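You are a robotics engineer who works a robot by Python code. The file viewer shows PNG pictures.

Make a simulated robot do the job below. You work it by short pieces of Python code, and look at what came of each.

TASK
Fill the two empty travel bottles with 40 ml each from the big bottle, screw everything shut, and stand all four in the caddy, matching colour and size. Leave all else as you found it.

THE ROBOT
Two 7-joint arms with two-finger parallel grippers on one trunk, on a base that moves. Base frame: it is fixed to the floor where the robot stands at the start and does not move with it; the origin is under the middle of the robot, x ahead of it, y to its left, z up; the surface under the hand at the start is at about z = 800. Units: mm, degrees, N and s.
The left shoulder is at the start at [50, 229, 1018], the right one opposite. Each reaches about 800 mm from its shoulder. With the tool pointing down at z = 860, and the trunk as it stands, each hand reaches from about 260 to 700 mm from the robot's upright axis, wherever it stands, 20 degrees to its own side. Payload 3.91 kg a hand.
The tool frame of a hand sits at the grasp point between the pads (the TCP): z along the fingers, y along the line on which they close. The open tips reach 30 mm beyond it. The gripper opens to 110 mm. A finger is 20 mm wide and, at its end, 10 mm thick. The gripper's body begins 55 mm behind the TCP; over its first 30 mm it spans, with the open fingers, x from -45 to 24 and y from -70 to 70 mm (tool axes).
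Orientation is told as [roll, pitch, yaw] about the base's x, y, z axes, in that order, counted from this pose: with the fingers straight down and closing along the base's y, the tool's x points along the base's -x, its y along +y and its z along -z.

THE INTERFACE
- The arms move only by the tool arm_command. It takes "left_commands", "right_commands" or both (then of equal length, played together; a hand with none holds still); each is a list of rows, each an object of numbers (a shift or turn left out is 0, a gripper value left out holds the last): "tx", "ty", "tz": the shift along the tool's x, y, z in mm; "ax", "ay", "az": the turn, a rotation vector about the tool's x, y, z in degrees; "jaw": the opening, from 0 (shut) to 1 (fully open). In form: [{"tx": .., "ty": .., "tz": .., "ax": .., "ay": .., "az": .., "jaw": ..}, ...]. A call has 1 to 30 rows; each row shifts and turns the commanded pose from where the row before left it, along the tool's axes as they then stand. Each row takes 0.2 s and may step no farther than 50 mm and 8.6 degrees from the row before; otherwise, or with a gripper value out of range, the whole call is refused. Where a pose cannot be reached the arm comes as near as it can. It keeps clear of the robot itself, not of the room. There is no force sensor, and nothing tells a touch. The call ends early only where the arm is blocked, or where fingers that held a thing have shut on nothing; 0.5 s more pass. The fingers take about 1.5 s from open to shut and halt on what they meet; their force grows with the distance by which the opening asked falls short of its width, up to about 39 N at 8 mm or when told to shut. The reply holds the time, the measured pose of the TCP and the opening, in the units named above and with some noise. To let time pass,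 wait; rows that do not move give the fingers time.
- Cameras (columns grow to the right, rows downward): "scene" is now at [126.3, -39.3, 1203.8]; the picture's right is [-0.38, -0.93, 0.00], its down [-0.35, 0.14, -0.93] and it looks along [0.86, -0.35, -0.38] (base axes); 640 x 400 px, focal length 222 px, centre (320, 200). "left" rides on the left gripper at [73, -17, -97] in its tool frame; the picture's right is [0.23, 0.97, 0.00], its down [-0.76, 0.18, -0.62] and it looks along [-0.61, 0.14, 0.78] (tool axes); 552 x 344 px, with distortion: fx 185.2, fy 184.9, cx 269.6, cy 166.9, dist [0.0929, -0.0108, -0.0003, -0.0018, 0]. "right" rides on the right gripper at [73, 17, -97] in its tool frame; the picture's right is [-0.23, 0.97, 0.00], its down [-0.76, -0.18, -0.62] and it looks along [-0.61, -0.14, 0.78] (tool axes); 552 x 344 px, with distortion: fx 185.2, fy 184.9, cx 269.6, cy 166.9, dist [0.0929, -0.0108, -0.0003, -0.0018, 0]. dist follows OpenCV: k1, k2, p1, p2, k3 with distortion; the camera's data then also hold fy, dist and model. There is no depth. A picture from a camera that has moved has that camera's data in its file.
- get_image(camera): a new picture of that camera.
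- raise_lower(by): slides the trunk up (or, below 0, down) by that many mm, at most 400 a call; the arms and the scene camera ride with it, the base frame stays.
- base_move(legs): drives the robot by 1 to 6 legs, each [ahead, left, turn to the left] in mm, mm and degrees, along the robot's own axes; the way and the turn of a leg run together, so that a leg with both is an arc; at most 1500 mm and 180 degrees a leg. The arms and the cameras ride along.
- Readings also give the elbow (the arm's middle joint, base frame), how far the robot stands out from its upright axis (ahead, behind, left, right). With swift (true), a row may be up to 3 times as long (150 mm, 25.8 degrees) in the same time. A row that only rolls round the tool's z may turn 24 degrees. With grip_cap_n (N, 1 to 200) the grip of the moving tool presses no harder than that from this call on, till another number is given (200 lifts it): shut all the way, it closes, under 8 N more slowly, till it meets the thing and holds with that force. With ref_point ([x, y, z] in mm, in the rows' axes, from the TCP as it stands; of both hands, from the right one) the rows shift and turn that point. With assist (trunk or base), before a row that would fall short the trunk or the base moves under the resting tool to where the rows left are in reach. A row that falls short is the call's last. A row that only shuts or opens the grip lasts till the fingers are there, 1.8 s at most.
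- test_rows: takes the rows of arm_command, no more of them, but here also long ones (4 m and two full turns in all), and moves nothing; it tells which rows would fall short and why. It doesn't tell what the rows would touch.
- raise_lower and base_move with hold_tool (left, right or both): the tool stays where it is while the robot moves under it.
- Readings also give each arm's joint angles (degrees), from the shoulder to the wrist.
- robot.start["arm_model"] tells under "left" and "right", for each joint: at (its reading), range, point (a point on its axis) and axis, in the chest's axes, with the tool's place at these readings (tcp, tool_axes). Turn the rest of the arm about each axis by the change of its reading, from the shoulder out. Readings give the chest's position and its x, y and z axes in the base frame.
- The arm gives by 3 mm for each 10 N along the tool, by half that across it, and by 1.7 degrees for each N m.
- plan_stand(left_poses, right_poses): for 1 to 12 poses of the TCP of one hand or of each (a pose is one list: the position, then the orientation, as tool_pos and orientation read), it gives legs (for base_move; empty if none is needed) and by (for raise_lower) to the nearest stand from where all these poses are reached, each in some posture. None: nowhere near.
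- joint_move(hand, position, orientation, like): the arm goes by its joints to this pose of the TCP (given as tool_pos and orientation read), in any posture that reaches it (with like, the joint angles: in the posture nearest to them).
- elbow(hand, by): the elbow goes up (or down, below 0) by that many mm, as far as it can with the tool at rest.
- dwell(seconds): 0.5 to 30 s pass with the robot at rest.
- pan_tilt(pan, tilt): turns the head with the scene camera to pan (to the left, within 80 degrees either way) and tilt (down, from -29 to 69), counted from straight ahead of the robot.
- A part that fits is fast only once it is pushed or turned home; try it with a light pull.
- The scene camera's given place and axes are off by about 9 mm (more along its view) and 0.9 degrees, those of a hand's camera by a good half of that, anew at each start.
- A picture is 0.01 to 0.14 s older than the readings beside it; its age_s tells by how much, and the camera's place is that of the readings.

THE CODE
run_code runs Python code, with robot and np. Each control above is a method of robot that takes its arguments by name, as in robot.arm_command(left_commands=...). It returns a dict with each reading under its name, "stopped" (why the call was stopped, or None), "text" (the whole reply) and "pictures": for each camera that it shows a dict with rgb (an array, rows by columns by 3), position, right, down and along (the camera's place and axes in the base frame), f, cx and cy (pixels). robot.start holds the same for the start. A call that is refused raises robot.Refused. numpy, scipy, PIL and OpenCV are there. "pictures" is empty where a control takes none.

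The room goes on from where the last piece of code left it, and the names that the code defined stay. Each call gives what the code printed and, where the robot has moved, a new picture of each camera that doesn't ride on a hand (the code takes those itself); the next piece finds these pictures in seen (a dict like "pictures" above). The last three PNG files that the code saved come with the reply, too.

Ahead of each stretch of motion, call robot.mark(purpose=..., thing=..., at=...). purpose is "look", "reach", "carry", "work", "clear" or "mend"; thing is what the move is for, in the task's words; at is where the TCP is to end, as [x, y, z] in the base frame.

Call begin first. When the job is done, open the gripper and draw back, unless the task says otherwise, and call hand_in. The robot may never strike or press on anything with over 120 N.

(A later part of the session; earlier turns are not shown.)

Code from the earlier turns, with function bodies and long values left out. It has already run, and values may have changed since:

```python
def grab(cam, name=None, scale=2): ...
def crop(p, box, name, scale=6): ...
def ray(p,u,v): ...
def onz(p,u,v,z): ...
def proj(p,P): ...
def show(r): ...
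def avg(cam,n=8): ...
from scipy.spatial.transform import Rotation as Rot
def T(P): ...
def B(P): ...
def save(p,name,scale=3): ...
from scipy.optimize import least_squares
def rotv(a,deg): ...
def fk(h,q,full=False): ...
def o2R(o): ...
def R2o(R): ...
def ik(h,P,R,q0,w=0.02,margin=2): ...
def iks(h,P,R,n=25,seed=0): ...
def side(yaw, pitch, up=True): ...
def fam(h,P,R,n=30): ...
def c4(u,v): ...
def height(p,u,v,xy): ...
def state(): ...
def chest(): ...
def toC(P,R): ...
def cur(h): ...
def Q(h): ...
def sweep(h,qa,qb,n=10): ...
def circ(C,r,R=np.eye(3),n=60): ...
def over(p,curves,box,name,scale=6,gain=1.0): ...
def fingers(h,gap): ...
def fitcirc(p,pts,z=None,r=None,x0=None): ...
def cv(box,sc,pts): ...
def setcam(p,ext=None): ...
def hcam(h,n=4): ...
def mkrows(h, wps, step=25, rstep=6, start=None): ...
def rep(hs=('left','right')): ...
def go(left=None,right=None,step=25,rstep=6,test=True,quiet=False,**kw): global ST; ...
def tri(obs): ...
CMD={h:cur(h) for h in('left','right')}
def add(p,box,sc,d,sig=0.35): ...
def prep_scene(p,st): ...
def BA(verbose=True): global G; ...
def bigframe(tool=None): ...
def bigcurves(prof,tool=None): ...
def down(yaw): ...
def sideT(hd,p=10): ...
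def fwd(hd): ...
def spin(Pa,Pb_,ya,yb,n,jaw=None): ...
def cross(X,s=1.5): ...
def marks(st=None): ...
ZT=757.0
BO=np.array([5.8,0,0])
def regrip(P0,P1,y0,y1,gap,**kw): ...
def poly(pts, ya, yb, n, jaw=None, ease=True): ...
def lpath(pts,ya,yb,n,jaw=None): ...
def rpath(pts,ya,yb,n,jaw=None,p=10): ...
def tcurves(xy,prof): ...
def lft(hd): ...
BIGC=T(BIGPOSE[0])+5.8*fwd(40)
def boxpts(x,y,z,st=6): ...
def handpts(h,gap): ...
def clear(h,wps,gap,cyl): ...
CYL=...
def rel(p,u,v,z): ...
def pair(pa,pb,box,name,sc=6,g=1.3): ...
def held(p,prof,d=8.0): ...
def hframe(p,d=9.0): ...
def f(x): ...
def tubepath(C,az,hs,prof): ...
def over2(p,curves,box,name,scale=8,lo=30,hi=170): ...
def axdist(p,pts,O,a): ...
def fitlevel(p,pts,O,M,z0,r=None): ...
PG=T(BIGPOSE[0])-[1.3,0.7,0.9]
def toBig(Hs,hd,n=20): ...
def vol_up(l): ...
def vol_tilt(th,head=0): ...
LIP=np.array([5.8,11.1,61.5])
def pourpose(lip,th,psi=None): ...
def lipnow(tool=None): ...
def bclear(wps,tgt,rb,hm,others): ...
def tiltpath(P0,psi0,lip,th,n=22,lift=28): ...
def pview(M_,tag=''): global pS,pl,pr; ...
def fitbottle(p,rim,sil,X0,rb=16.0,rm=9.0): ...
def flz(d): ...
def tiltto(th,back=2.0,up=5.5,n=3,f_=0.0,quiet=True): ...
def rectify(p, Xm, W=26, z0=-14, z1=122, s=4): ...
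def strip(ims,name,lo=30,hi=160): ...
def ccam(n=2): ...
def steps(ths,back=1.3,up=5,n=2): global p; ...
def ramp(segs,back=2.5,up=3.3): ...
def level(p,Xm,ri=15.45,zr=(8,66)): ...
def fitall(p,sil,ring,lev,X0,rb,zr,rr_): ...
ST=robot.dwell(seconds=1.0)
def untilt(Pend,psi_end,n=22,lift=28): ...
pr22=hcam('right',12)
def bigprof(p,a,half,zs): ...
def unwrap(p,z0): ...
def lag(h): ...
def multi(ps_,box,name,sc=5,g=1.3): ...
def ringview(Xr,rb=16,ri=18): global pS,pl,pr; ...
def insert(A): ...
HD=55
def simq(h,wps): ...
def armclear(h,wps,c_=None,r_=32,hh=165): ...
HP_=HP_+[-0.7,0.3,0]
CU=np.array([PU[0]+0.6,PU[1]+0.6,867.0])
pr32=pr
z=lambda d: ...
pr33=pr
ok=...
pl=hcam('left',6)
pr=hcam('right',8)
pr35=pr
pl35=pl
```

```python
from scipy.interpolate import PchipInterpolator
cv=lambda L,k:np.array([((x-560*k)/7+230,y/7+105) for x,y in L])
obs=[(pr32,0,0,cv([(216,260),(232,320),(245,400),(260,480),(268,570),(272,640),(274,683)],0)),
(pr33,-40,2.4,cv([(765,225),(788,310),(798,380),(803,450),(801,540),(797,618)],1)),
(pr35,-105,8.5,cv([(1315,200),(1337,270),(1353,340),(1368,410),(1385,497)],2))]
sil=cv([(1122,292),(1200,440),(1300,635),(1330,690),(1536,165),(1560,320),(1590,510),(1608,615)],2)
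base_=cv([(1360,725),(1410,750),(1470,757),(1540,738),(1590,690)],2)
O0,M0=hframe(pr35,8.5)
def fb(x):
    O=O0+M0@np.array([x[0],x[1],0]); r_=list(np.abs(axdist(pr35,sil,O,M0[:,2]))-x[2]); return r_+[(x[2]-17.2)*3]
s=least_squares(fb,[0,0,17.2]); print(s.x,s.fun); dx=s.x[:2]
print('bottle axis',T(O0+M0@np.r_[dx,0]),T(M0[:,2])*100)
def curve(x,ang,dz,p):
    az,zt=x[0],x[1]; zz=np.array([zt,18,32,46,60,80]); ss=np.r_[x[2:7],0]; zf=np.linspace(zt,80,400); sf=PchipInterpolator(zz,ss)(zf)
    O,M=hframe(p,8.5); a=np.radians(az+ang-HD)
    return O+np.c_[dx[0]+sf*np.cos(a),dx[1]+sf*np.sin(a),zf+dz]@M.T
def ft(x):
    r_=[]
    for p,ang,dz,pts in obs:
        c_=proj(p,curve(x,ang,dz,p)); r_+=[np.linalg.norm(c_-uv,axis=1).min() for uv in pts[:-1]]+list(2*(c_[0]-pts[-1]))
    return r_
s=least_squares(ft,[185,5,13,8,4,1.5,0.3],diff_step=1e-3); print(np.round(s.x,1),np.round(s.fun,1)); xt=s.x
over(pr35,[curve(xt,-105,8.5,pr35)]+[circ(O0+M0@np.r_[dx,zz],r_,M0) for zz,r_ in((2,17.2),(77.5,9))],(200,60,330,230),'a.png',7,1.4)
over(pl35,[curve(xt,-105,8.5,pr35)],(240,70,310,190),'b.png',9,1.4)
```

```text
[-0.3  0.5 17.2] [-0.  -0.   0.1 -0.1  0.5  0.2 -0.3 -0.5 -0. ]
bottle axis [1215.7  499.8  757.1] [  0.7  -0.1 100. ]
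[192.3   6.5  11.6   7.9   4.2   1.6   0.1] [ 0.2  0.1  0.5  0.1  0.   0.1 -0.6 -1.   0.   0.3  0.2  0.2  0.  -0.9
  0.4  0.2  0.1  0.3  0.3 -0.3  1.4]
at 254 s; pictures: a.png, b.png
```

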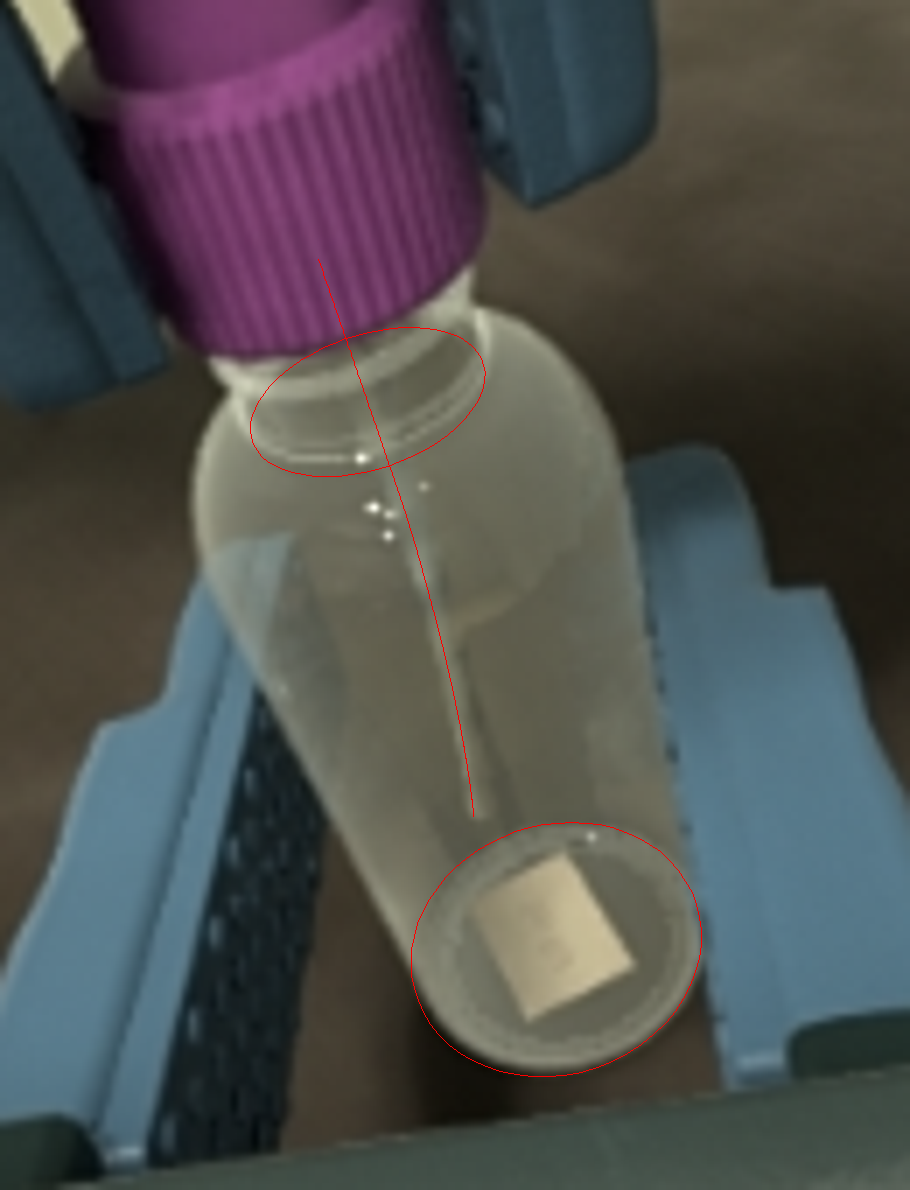

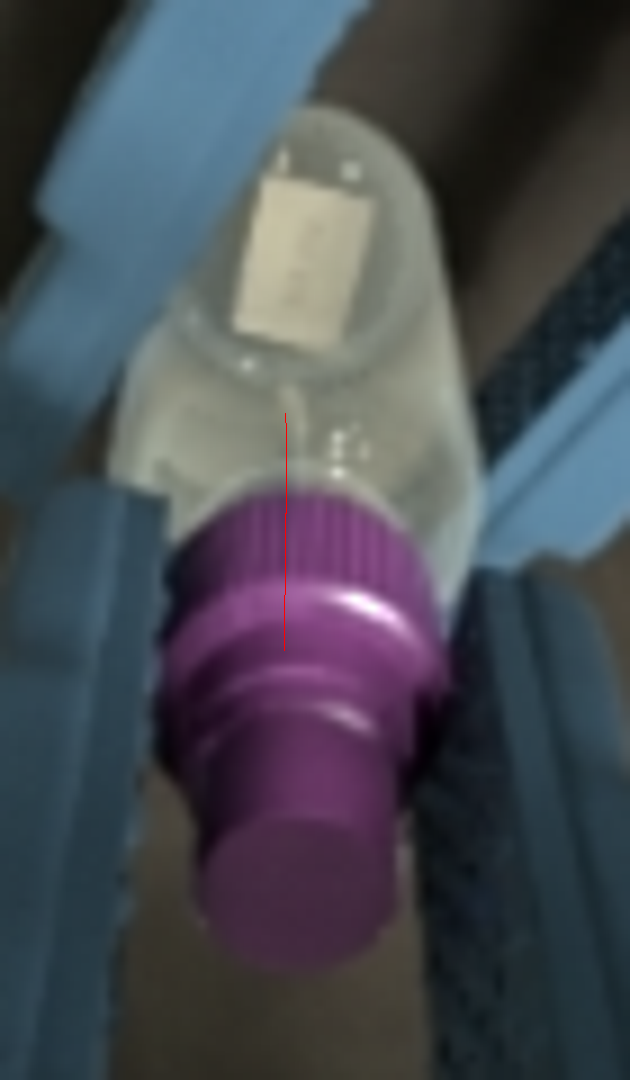

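```python
NECK=(78,91); TP=([5.5,18,32,46,60,93],[11.6,7.9,4.2,1.6,0.1,0]); AZP=87
CU2=CU+[0,0.8,0]
hs=[14,24,37,50,62,72,80,87,95]
pts=tubepath(CU2,AZP,hs,TP); print(np.array(pts)-CU2)
robot.mark(purpose='carry',thing='spray cap of the purple travel bottle',at=B(pts[-1]).tolist())
ok=go(left=[(B(x),None,None,1) for x in pts]); rep(['right'])
pl=hcam('left',6); pr=hcam('right',8); pr36=pr; pl36=pl; pS=setcam(prep_scene(avg('scene',6),ST)); pS36=pS
O0,M0=hframe(pr,8.5)
cu=[circ(O0+M0@np.r_[dx,90.8],9,M0)]
over(pl,cu,(220,40,330,190),'a.png',7,1.3); over(pr,cu,(130,0,430,260),'b.png',4,1.3); over(pS,cu,(200,100,300,210),'c.png',9,1.3)
```

```text
[[ -0.   -0.1  14. ]
 [ -0.   -0.4  24. ]
 [ -0.1  -1.6  37. ]
 [ -0.2  -3.9  50. ]
 [ -0.4  -6.7  62. ]
 [ -0.5  -9.5  72. ]
 [ -0.6 -10.8  80. ]
 [ -0.6 -11.6  87. ]
 [ -0.6 -11.6  95. ]]
left T [1214.6  487.9  964. ] err [-1.2 -0.2  2. ] [ 0.1  0.3 -0. ] gap 22.4 q [ 107.7   48.7  -87.3  106.2  106.1 -102.   134.9] elb [1053.   729.9 1087. ]
right T [1211.6  492.9  802.1] err [ 2.1  1.6 -1.4] [ 0.1  0.4 -0. ] gap 33.4 q [  67.8    4.9 -102.8   98.3  -20.6  -42.3  -85.4] elb [1127.    46.2  900.2]
at 256 s; pictures: scene, a.png, b.png, c.png
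```

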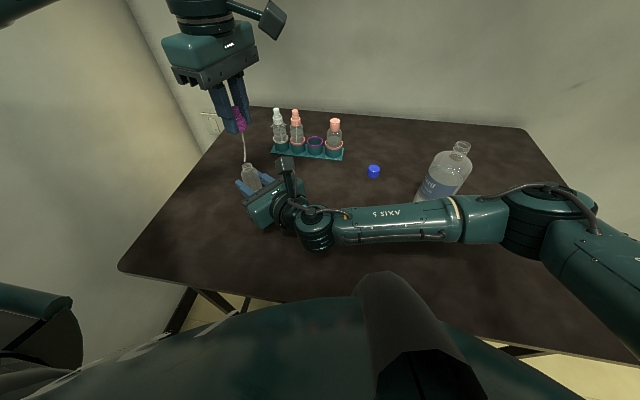

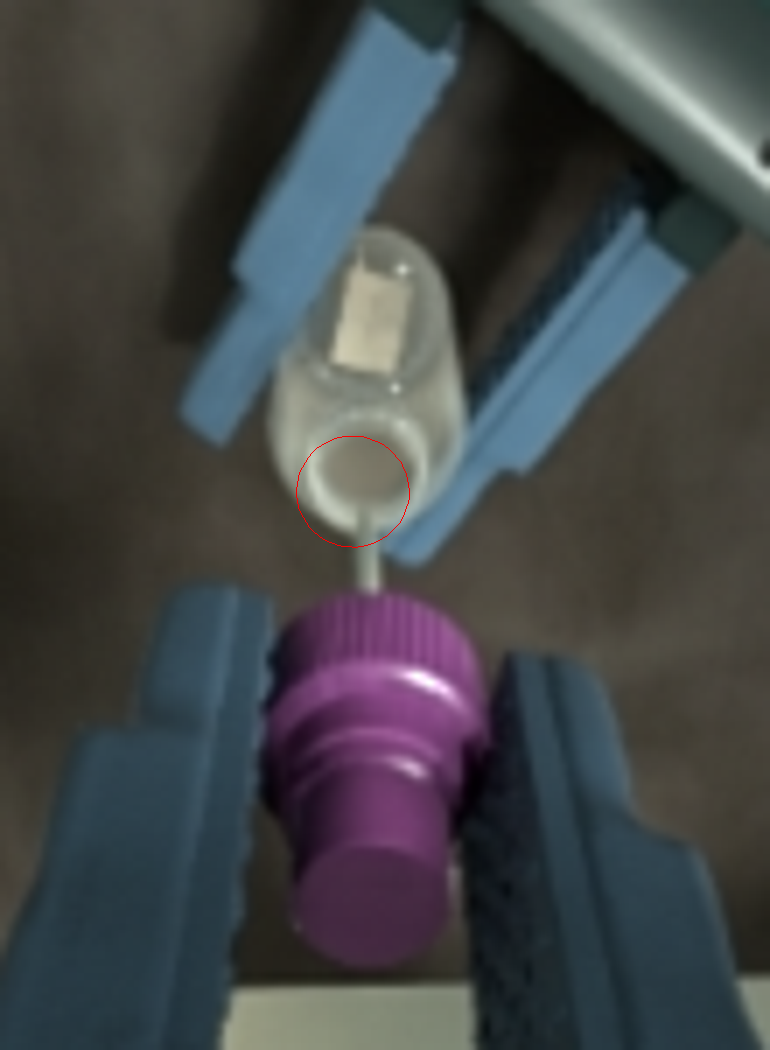

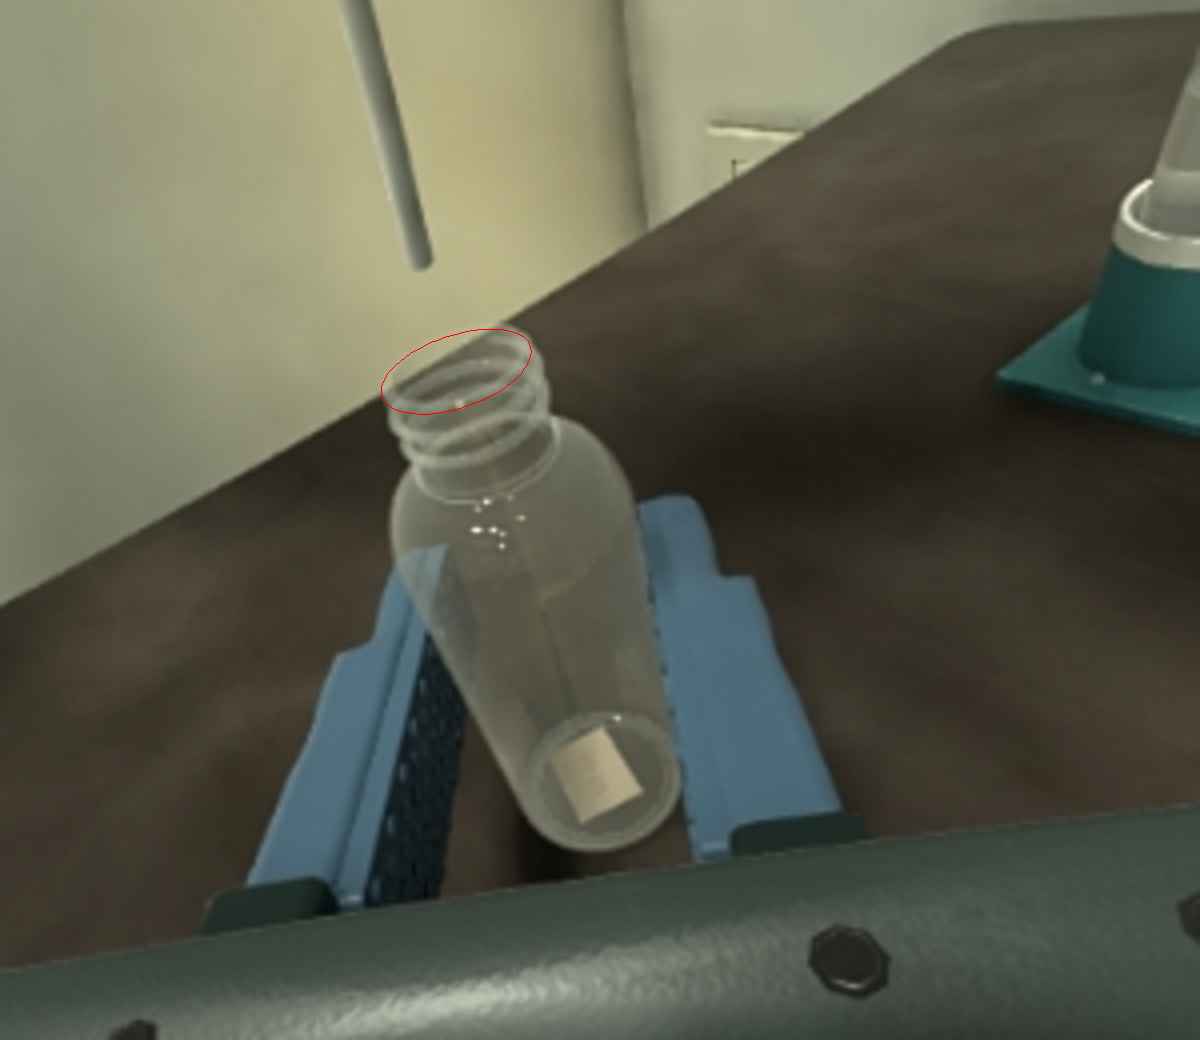

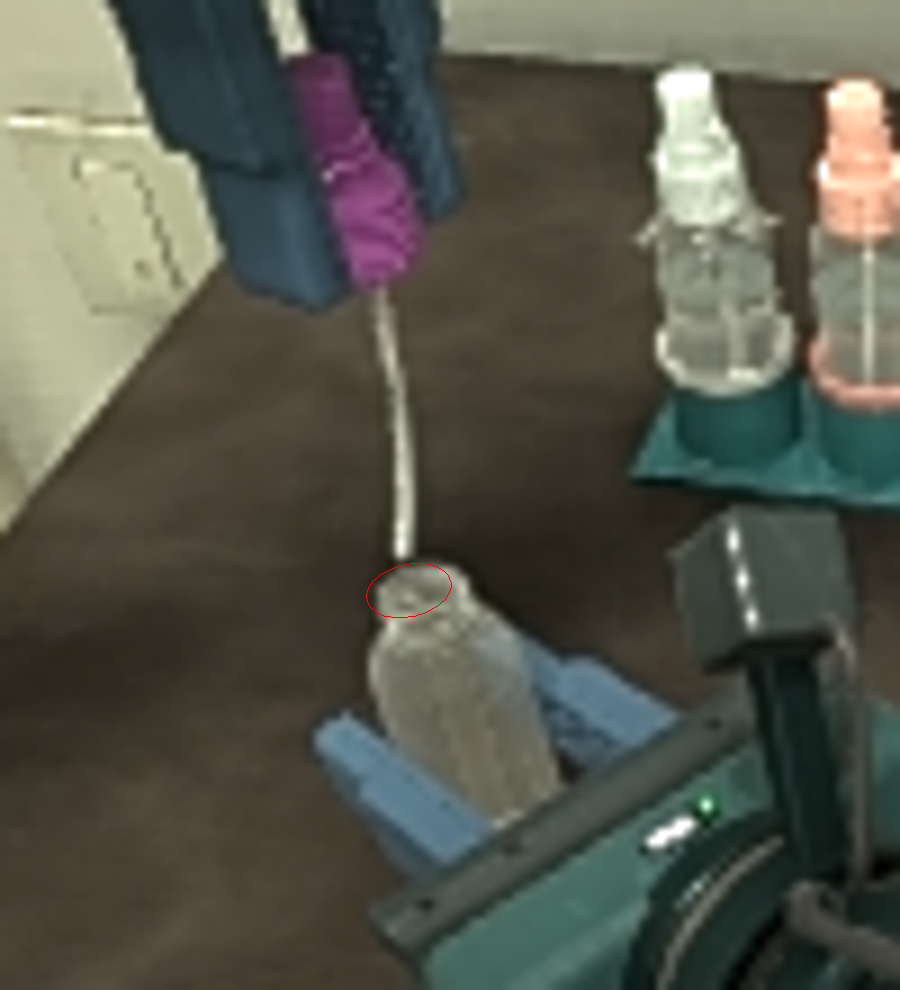

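```python
print(LIP,BO, BIGC)
over2(pr36,[circ(O0+M0@np.r_[dx,zz],r_,M0) for zz,r_ in((91.3,9),)],(210,65,300,145),'a.png',12,40,190)
over2(pr36,[],(210,65,300,145),'b.png',12,40,190)
over2(pr36,[],(245,165,310,225),'c.png',14,40,170)
```

```text
[ 5.8 11.1 61.5] [5.8 0.  0. ] [1253.6  119.   757. ]
at 256 s; pictures: a.png, b.png, c.png
```

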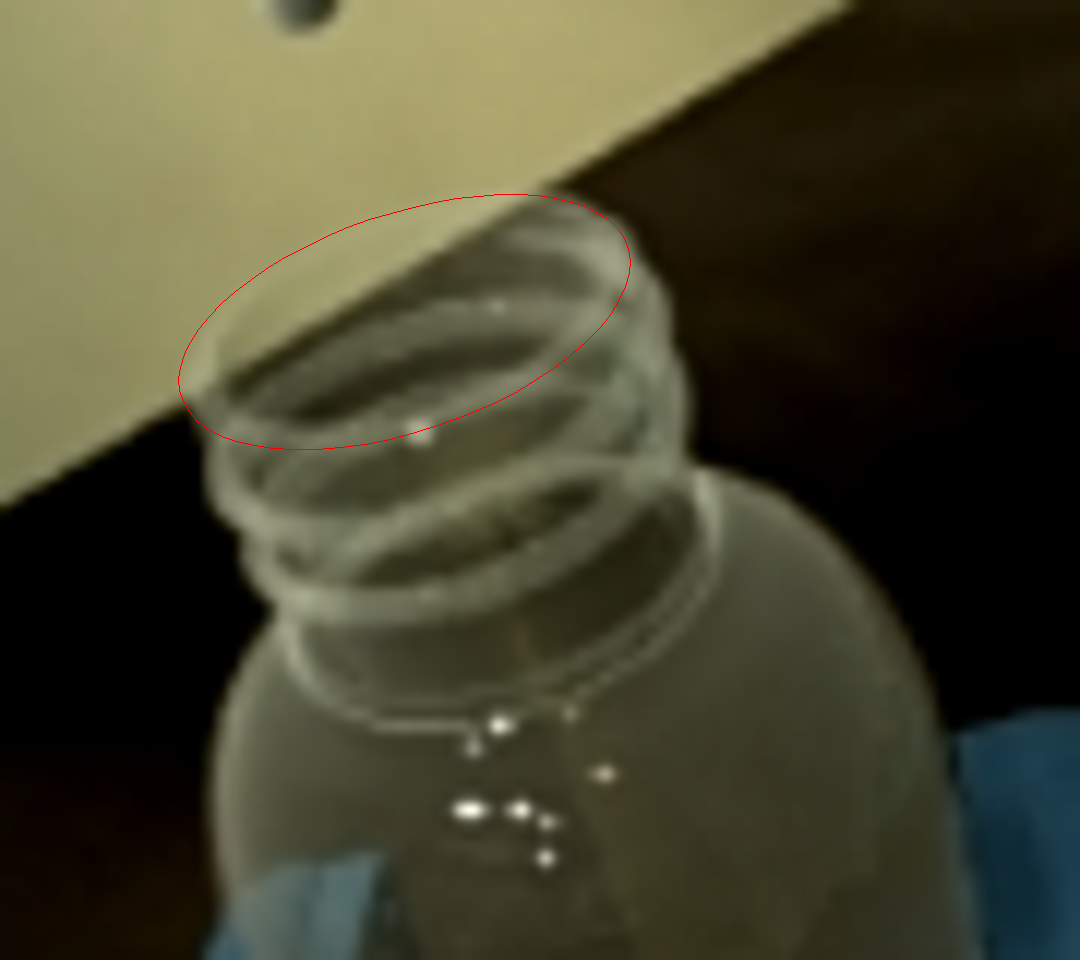

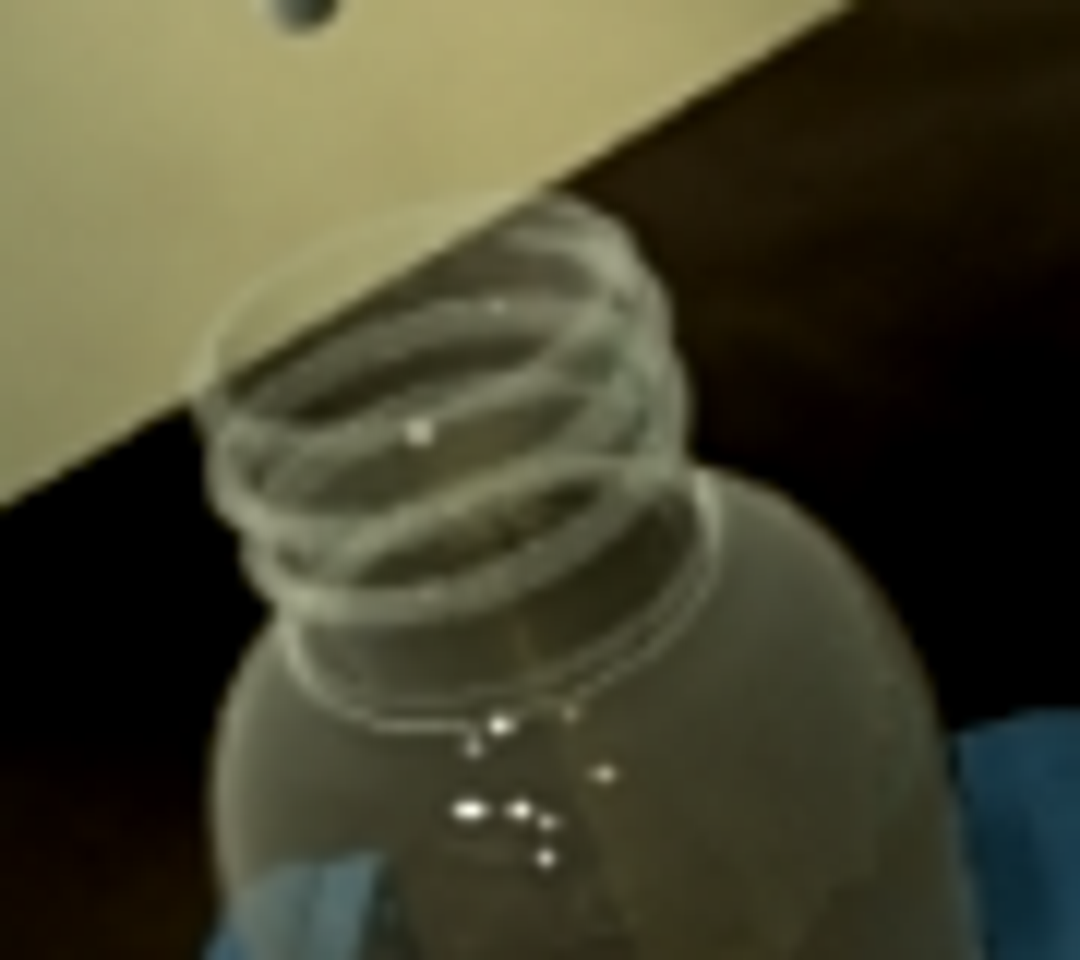

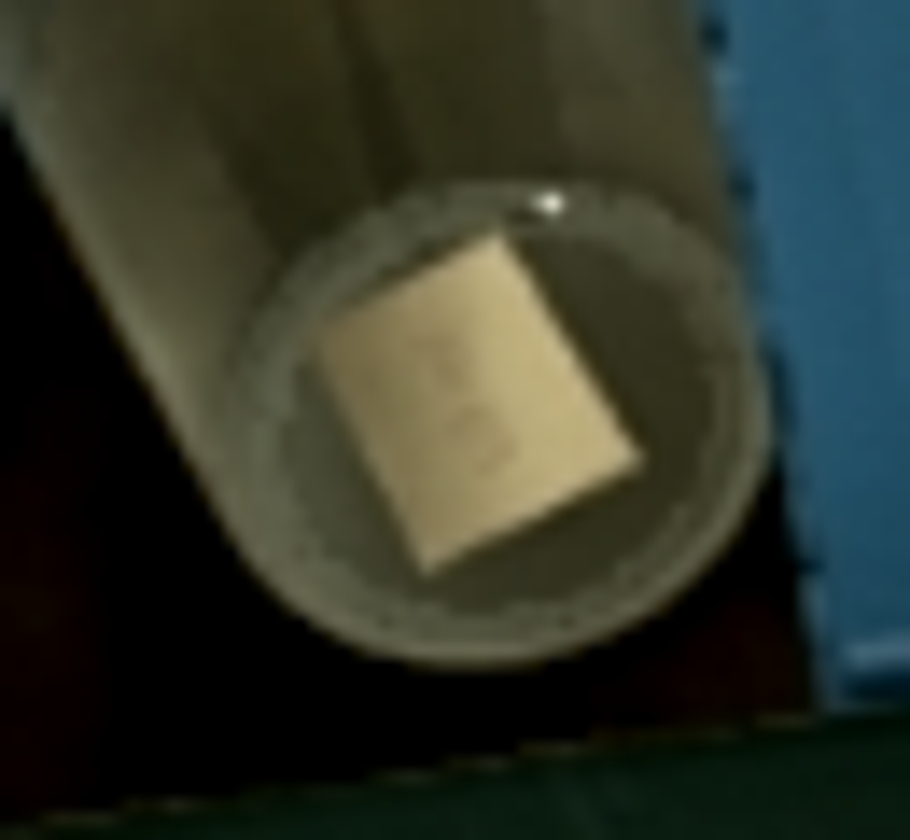

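```python
MP=np.array([1216.2,499.3,ZT+91.4]); CYL['purple']=(MP,17.5,92)
rp=rpath([HP_,HP_-78*fwd(HD)+[0,0,5],np.array([1150,290,815.]),PG-75*fwd(40)+100*lft(40)+[0,0,-32],PG-90*fwd(40)+[0,0,-20],PG-45*fwd(40)+[0,0,-4],PG],40,40,24)
rp=[(w[0],sideT(np.interp(i,[5,15],[HD,40])),86 if i>12 else None,1) for i,w in enumerate(rp)]
print(clear('right',rp,62,CYL),armclear('right',rp))
for w,(q,e_,er) in zip(rp,simq('right',rp)): print(T(w[0]),q,e_,round(er,2),clear('right',[w],86 if w[2] else 62,{k:CYL[k] for k in('big','purple')}))
rows,_=mkrows('right',rp); print(robot.test_rows(right_commands=rows)['text'])
```

```text
{'big': 11, 'white': 125, 'peach': 131, 'purple': 13, 'flip': 163, 'cap': 122, 'table': 12} (44, 897)
[1202.4  481.1  804.3] [  67.7    6.9 -103.3  101.9  -21.3  -43.9  -85.9] [1126.3   35.1  897.8] 0.0 {'big': 173, 'purple': 13, 'table': 12}
[1194.   469.1  805.2] [  67.6    9.1 -103.7  105.3  -21.7  -45.3  -86.2] [1125.1   23.7  897.4] 0.0 {'big': 171, 'purple': 13, 'table': 12}
[1184.3  455.3  806.3] [  67.4   11.5 -104.3  109.1  -22.4  -46.8  -86.5] [1123.2   10.7  897. ] 0.0 {'big': 170, 'purple': 20, 'table': 14}
[1175.7  438.4  807.5] [  67.3   14.5 -104.9  113.   -23.3  -47.9  -86.8] [1120.3   -5.5  897.1] 0.0 {'big': 167, 'purple': 34, 'table': 15}
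[1168.7  418.6  808.7] [  67.2   18.1 -105.5  117.   -24.5  -48.4  -86.8] [1116.   -24.7  898.3] 0.0 {'big': 162, 'purple': 49, 'table': 16}
[1163.1  396.5  809.9] [  67.2   22.3 -106.2  120.8  -25.9  -48.2  -86.6] [1109.7  -46.8  900.6] 0.0 {'big': 153, 'purple': 67, 'table': 17}
[1159.   372.4  811.1] [  66.8   26.6 -106.8  124.7  -27.4  -49.5  -86.6] [1101.1  -68.2  901.7] 0.0 {'big': 139, 'purple': 87, 'table': 18}
[1156.1  346.7  812.3] [  66.4   31.3 -107.4  128.3  -29.2  -50.1  -86.4] [1090.   -91.4  904.2] 0.0 {'big': 125, 'purple': 109, 'table': 20}
[1152.9  319.9  813.6] [  66.    36.5 -108.1  131.8  -31.4  -50.1  -85.9] [1075.9 -115.8  908. ] 0.0 {'big': 113, 'purple': 132, 'table': 21}
[1149.3  292.2  815. ] [  65.5   42.2 -108.9  135.   -33.9  -49.5  -85.1] [1058.4 -140.7  913.3] 0.0 {'big': 100, 'purple': 157, 'table': 22}
[1145.4  264.   816.5] [  65.    48.3 -109.7  138.   -36.9  -48.2  -83.8] [1037.  -165.5  920.4] 0.0 {'big': 87, 'purple': 184, 'table': 24}
[1141.1  235.5  818. ] [  64.4   54.9 -110.4  140.5  -40.5  -46.2  -82.1] [1011.7 -189.2  929.5] 0.0 {'big': 79, 'purple': 211, 'table': 25}
[1136.6  207.1  819.5] [  66.    61.2 -113.6  142.   -46.   -44.1  -77.4] [ 988.2 -209.   945. ] 2.68 {'big': 66, 'purple': 238, 'table': 27}
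[1134.4  178.7  821.3] [  73.3   66.3 -122.5  142.   -53.8  -42.8  -68.7] [ 971.  -223.3  969. ] 8.05 {'big': 42, 'purple': 260, 'table': 29}
[1135.7  150.9  823.5] [  82.9   71.2 -132.9  142.   -60.2  -41.3  -60.9] [ 951.1 -234.9  992.1] 9.07 {'big': 29, 'purple': 285, 'table': 31}
[1141.3  124.6  826. ] [  90.7   77.  -139.5  142.   -63.8  -37.6  -56.3] [ 922.5 -245.2 1005.4] 5.79 {'big': 24, 'purple': 308, 'table': 33}
[1151.8  101.2  828.8] [  93.3   83.8 -138.2  141.   -66.8  -29.8  -52.4] [ 887.5 -252.6 1007.4] 0.0 {'big': 26, 'purple': 328, 'table': 36}
[1165.7   81.3  832.3] [  95.2   87.4 -136.4  138.1  -72.8  -23.8  -44.4] [ 869.2 -254.9 1007.7] 0.01 {'big': 30, 'purple': 345, 'table': 40}
[1183.    68.1  837.7] [  97.1   88.1 -134.5  135.1  -77.   -20.   -37.2] [ 866.2 -255.2 1008.7] 0.01 {'big': 35, 'purple': 356, 'table': 45}
[1200.4   74.8  844.9] [  98.6   84.4 -133.5  133.7  -70.4  -20.4  -40.4] [ 886.3 -253.  1012.7] 0.0 {'big': 25, 'purple': 347, 'table': 52}
[1214.5   86.6  849.8] [ 100.    79.9 -133.4  132.7  -63.2  -22.3  -44.5] [ 910.2 -248.6 1018. ] 0.0 {'big': 15, 'purple': 335, 'table': 57}
[1227.3   97.3  852.5] [ 100.7   75.7 -133.3  131.4  -58.6  -24.3  -46.4] [ 931.8 -242.8 1023.1] 0.0 {'big': 11, 'purple': 324, 'table': 60}
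[1238.4  106.7  853.9] [ 101.    72.  -132.9  130.   -55.4  -25.9  -47.3] [ 950.2 -236.5 1027.2] 0.0 {'big': 11, 'purple': 315, 'table': 61}
[1247.9  114.6  855. ] [ 101.1   69.1 -132.5  128.7  -53.2  -27.1  -47.7] [ 964.8 -230.5 1030.4] 0.0 {'big': 11, 'purple': 307, 'table': 62}
every row is in reach
at 256 s; pictures: scene
```

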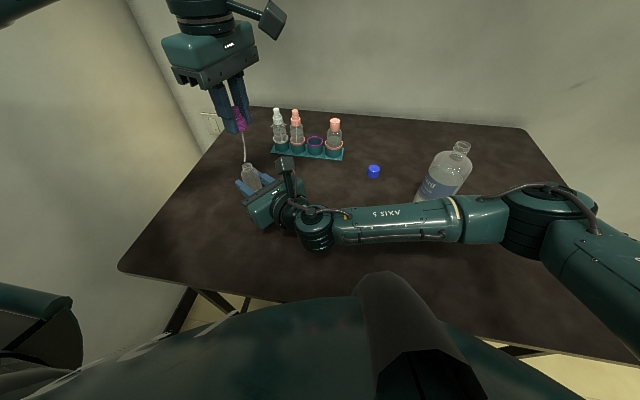

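```python
rp=rpath([HP_,HP_-78*fwd(HD)+[0,0,5],np.array([1162,290,818.]),PG-70*fwd(40)+98*lft(40)+[0,0,-30],PG-90*fwd(40)+[0,0,-20],PG-45*fwd(40)+[0,0,-4],PG],40,40,23)
rp=[(w[0],sideT(np.interp(i,[10,18],[HD,40])),86 if i>11 else None,1) for i,w in enumerate(rp)]
c_=clear('right',rp,62,CYL); sq=simq('right',rp); print(c_,armclear('right',rp),max(e for _,_,e in sq),max(q[3] for q,_,_ in sq))
LP0=T(CMD['left'][0]); PARK=np.array([1249,551,990.])
lp=lpath([LP0,LP0+[3,8,18],PARK],75,80,7)
if c_['big']>=9 and c_['purple']>=10:
    robot.mark(purpose='clear',thing='purple travel bottle',at=B(HP_).tolist())
    go(right=[(B(HP_),None,62,1)],quiet=True)
    robot.mark(purpose='reach',thing='big bottle',at=B(PG).tolist())
    ok=go(left=lp,right=rp); print(ok)
pr=hcam('right',6); pl=hcam('left',6); pS=setcam(prep_scene(avg('scene',4),ST))
over(pr,bigcurves([(61.5,11.1),(-10.3,31.2),(-99,31)]),(100,0,460,260),'a.png',4,1.3); over(pl,[circ(B(MP),9)],(230,0,380,130),'b.png',7,1.3)
pair(pr22,pr,(130,0,430,240),'c.png',3)
```

```text
{'big': 11, 'white': 126, 'peach': 131, 'purple': 13, 'flip': 163, 'cap': 122, 'table': 12} (44, 897) 0.012902995313061539 140.7829160835093
left T [1247.9  551.6  992.1] err [-1.1  0.6  2.1] [ 0.   0.1 -0.1] gap 22.4 q [ 109.5   52.1  -86.6   95.5  104.2 -107.3  126.2] elb [1035.1  742.8 1089.4]
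right T [1250.1  115.1  851.3] err [ 2.2  0.5 -3.7] [ 0.3  0.7 -0.1] gap 86.5 q [  73.    73.1 -100.5  128.   -40.6  -19.2  -65.3] elb [ 945.1 -236.7  981.1]
True
at 262 s; pictures: scene, a.png, b.png, c.png
```

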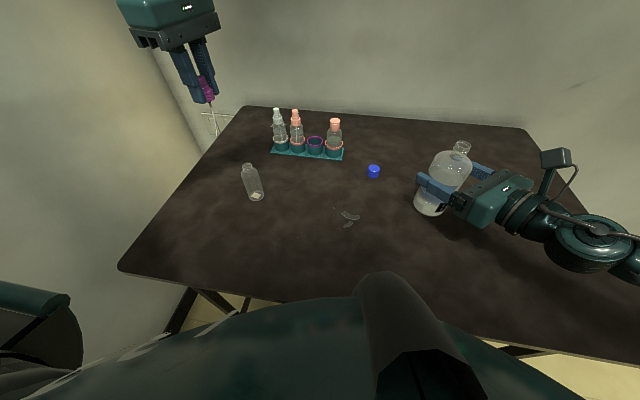

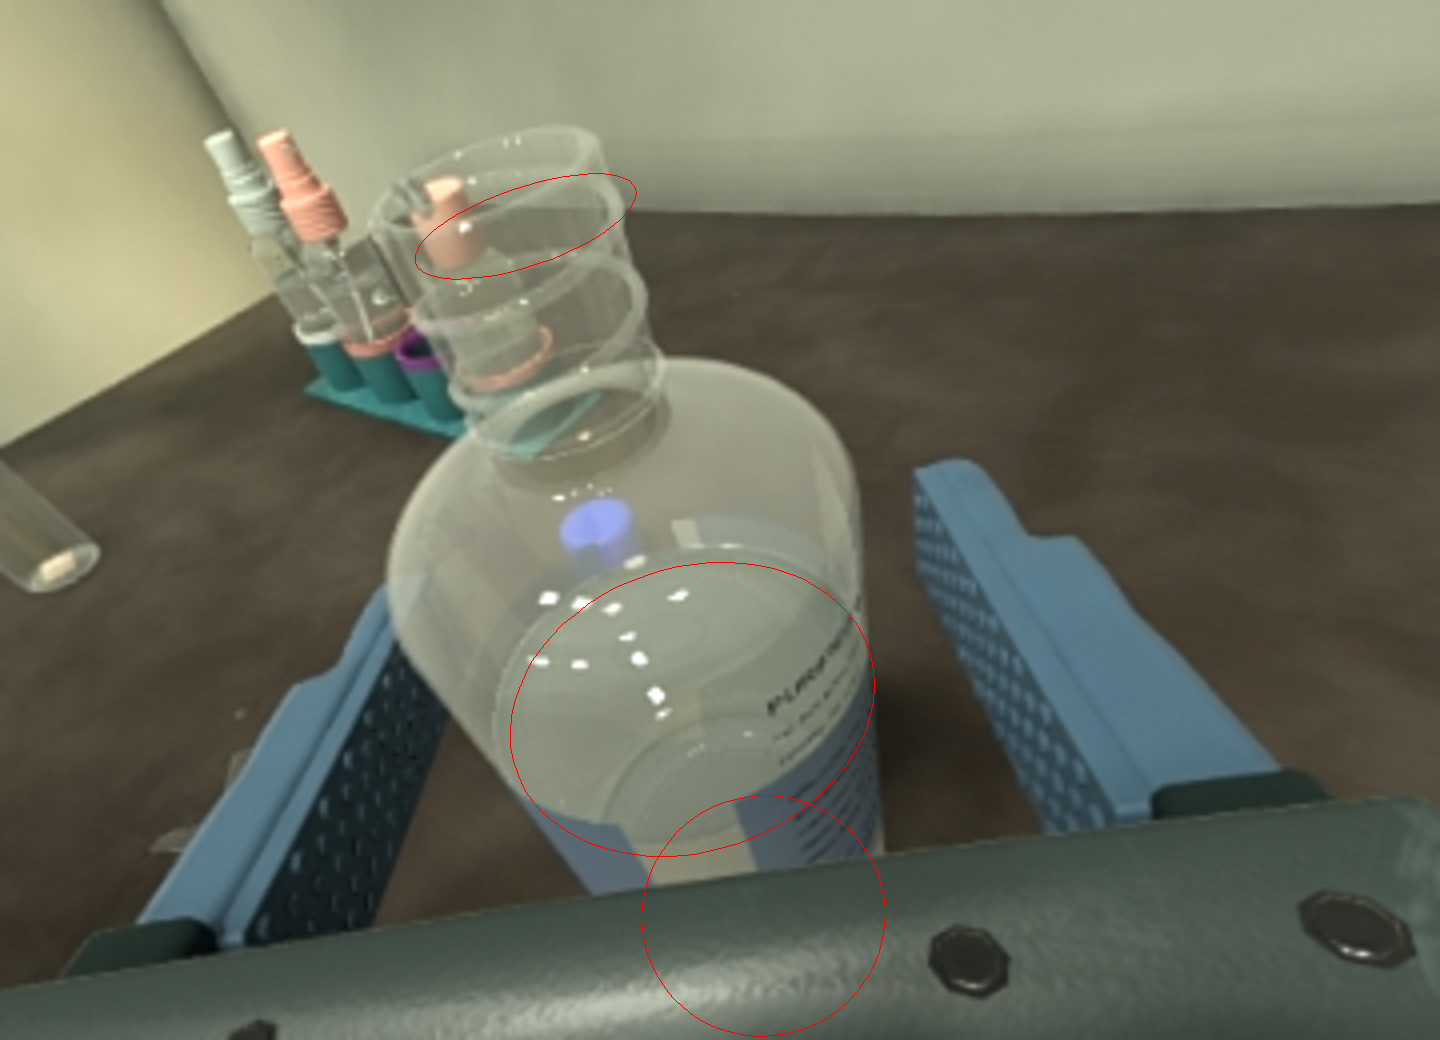

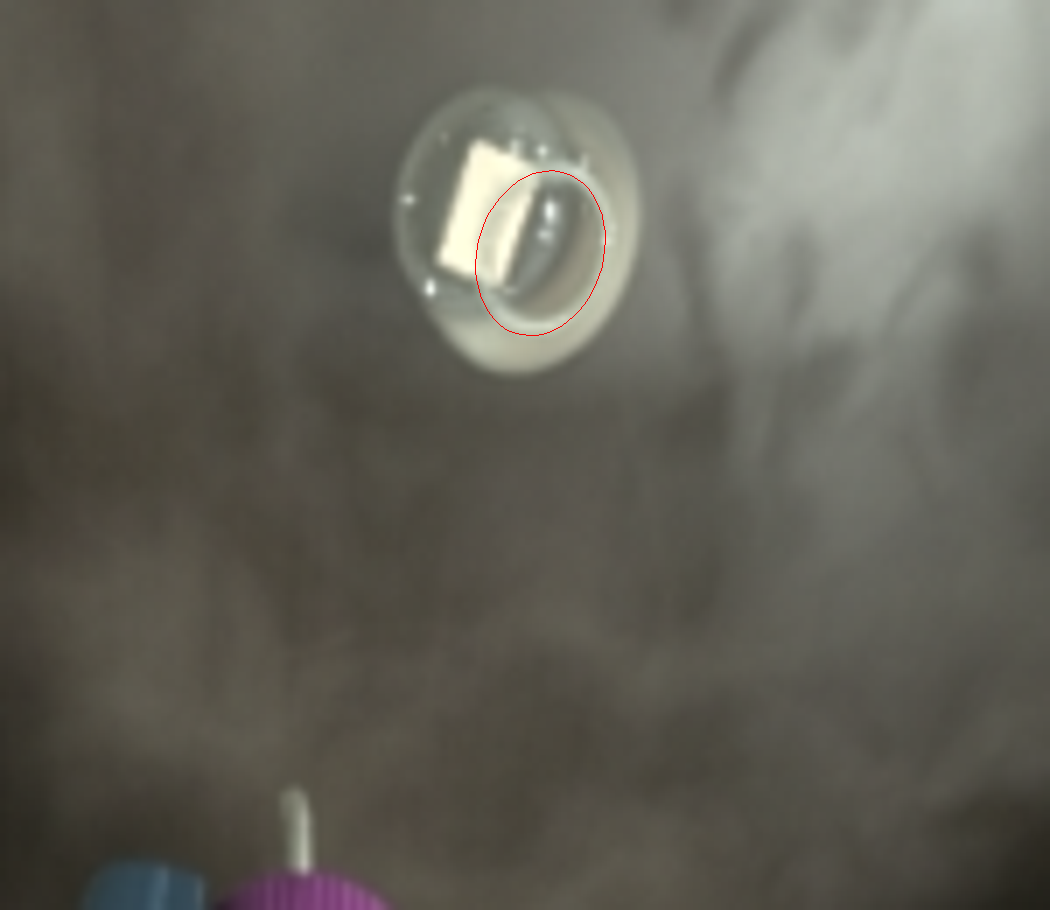

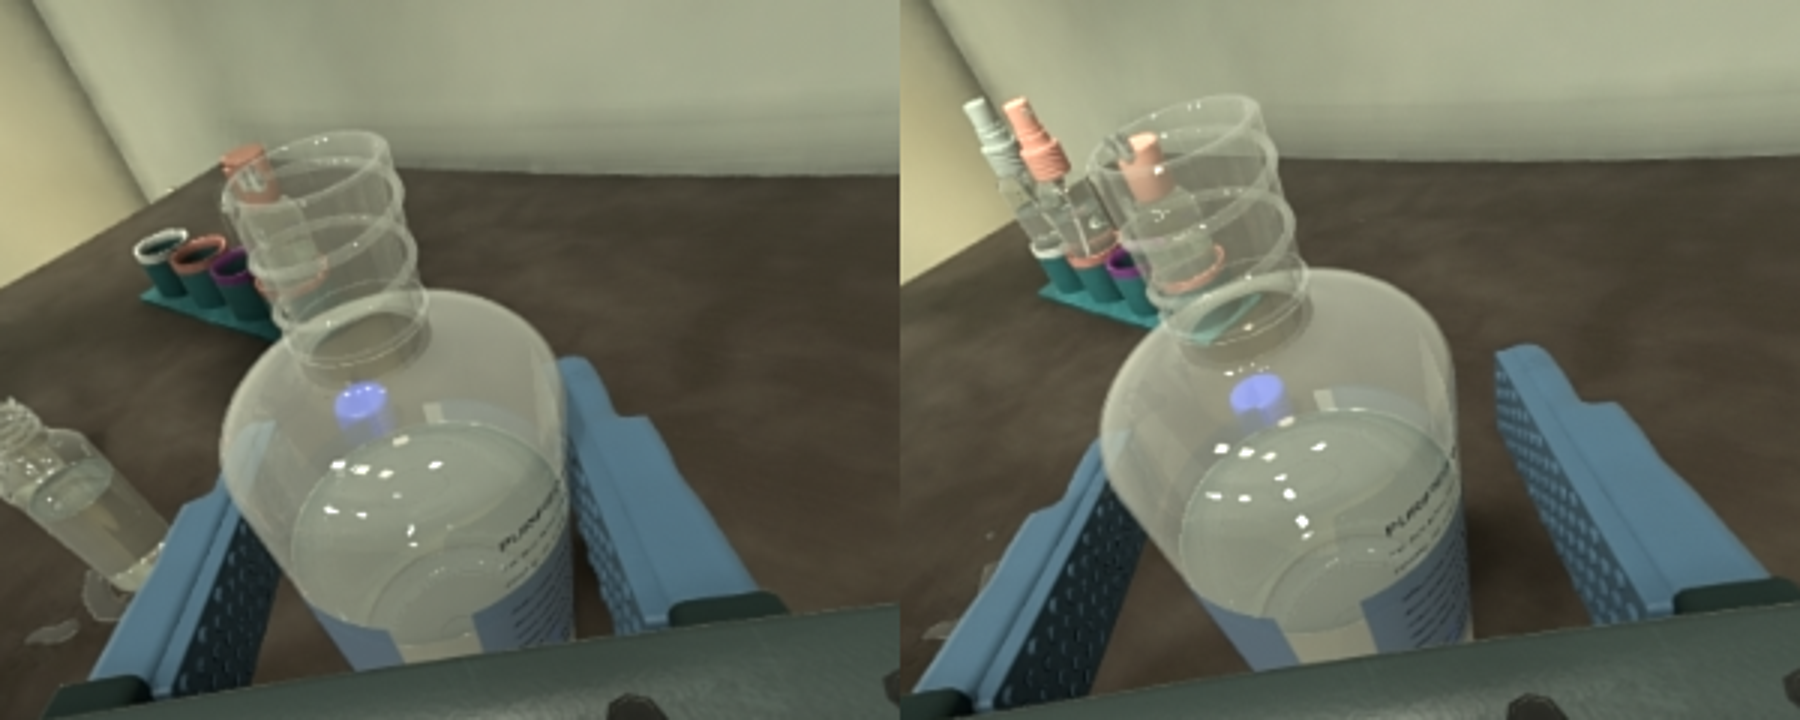

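```python
rim=np.array([(370,222),(395,188),(450,153),(510,132),(560,126),(590,132),(601,148)])/4+[100,0]
rim22=np.array([(223,205),(240,180),(280,152),(325,136),(358,131),(382,136),(390,150)])/3+[130,0]
def fitrim(p,rim):
    O,M=bigframe(p['tool'])
    def f(x):
        c_=proj(p,circ(O+M@np.array([x[0],x[1],61.5+x[2]]),11.1,M,720)); return [np.linalg.norm(c_-uv,axis=1).min() for uv in rim]
    s=least_squares(f,[0.1,0.5,2],diff_step=1e-3); return s.x,np.abs(s.fun).max()
print(fitrim(pr,rim),fitrim(pr22,rim22))
print('meas diff',flz(T(pr22['tool'][0]-pr['tool'][0])), T(Rot.from_matrix(pr22['tool'][1]@pr['tool'][1].T).as_rotvec(degrees=True)))
others=[CYL[k] for k in('white','peach','flip','cap')]+[(np.array([1396,397.5]),22,38)]
for PSI in (38,42,46):
    l1=MP-10*lft(PSI)+[0,0,14]
    wp=tiltpath(B(PG),40,l1,70,26,28)+[(*pourpose(MP-2.5*lft(PSI)+[0,0,3.3],th),None,1) for th in (77,82,87)]
    bc=np.array(bclear(wp,MP,17.3,91.4,others)); print(PSI,bc.T)
    sq=simq('right',wp); print(sq[-1],clear('right',wp,63,{k:v for k,v in CYL.items() if k!='big'}))
    rows,_=mkrows('right',wp); print(robot.test_rows(right_commands=rows)['text'])
PSI=42
```

```text
(array([-0.7,  2. ,  4.4]), np.float64(0.9523430225188891)) (array([-1.7, -0.6,  0. ]), np.float64(1.4635110611138515))
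meas diff [-0.1  1.2  4.7] [-0.4 -0.8 -0. ]
38 [[  7  12  17  19  21  22  22  21  20  19  18  18  17  18  18  19  21  22
   24  26  28  30  31  32  33  33  39  52  66]
 [334 334 333 329 323 315 304 291 275 257 237 216 194 173 151 130 110  92
   75  58  43  31  23  17  14  13   2   2   3]
 [101 101 100  98  93  86  78  68  56  44  32  22  16  17  25  37  48  51
   44  40  39  40  42  41  40  40  44  50  51]]
(array([  91.7,   -6.9, -121.3,  101.3,   -9.2,  -81.9, -145.6]), array([1147.1,  107.1, 1018. ]), np.float64(0.0004046488173688482)) {'white': 99, 'peach': 86, 'purple': 26, 'flip': 84, 'cap': 98, 'table': 30}
every row is in reach
42 [[  7  12  17  19  21  22  22  21  20  19  18  18  17  18  18  19  21  22
   24  26  28  30  31  32  33  33  39  52  66]
 [334 334 333 329 323 315 304 291 275 256 236 215 193 172 150 129 109  90
   74  57  43  31  23  17  14  13   2   2   3]
 [101 101 100  98  93  86  77  67  55  43  30  19  14  17  27  39  46  44
   37  34  34  36  35  34  33  33  38  43  49]]
(array([  92.6,   -5.3, -122.1,  101.3,  -11.9,  -77. , -144. ]), array([1148.4,   98.9, 1022.4]), np.float64(0.0004124484375300448)) {'white': 93, 'peach': 81, 'purple': 26, 'flip': 80, 'cap': 97, 'table': 30}
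every row is in reach
46 [[  7  12  17  19  21  22  22  21  20  19  18  18  17  18  18  19  21  22
   24  26  28  30  31  32  33  33  39  52  66]
 [334 334 333 329 323 315 304 290 274 255 235 214 192 170 149 128 107  89
   72  57  42  31  22  17  14  13   2   2   3]
 [101 101 100  97  92  85  76  66  54  41  28  17  13  18  29  37  44  38
   31  29  30  30  29  28  28  28  34  38  38]]
(array([  93.3,   -3.9, -122.9,  101. ,  -14.9,  -72. , -142.2]), array([1149.3,   91.1, 1025.9]), np.float64(0.00042419344649708194)) {'white': 87, 'peach': 77, 'purple': 26, 'flip': 77, 'cap': 97, 'table': 30}
every row is in reach
at 262 s; pictures: scene
```

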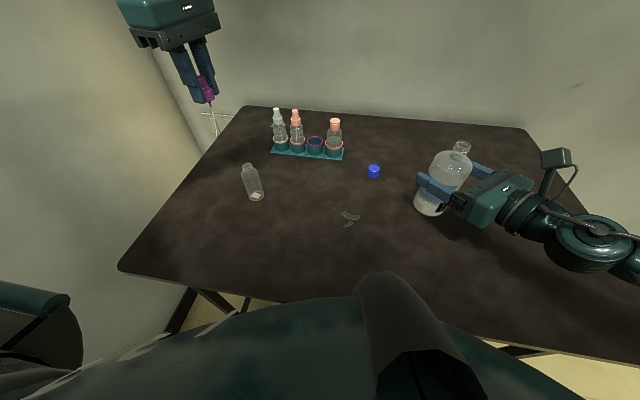

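```python
HPold=HP_.copy(); HPmeas=pr36['tool']
CMD['right']=cur('right')
PG=T(pr22['tool'][0])+0.5*lft(40); print(PG)
robot.mark(purpose='reach',thing='big bottle',at=B(PG).tolist())
ok=go(right=[(B(PG),sideT(40),76,1),(B(PG),None,0,1)])
pr=hcam('right',8); pr37=pr
over(pr,bigcurves([(61.5,11.1),(-10.3,31.2)]),(100,0,460,260),'a.png',4,1.3)
over(pr22,bigcurves([(61.5,11.1),(-10.3,31.2)],pr22['tool']),(100,0,460,260),'b.png',4,1.3)
strip([np.vstack([unwrap(pr22,-10.3),unwrap(pr,-10.3)])],'c.png',60,160)
```

```text
[1248.9  116.3  856. ]
right T [1248.1  115.9  858.4] err [-0.7 -0.4  2.4] [-0.2 -0.3 -0.1] gap 62.9 q [  73.8   73.3 -100.9  128.9  -39.6  -20.   -67. ] elb [ 942.3 -239.9  980.3]
at 263 s; pictures: scene, a.png, b.png, c.png
```

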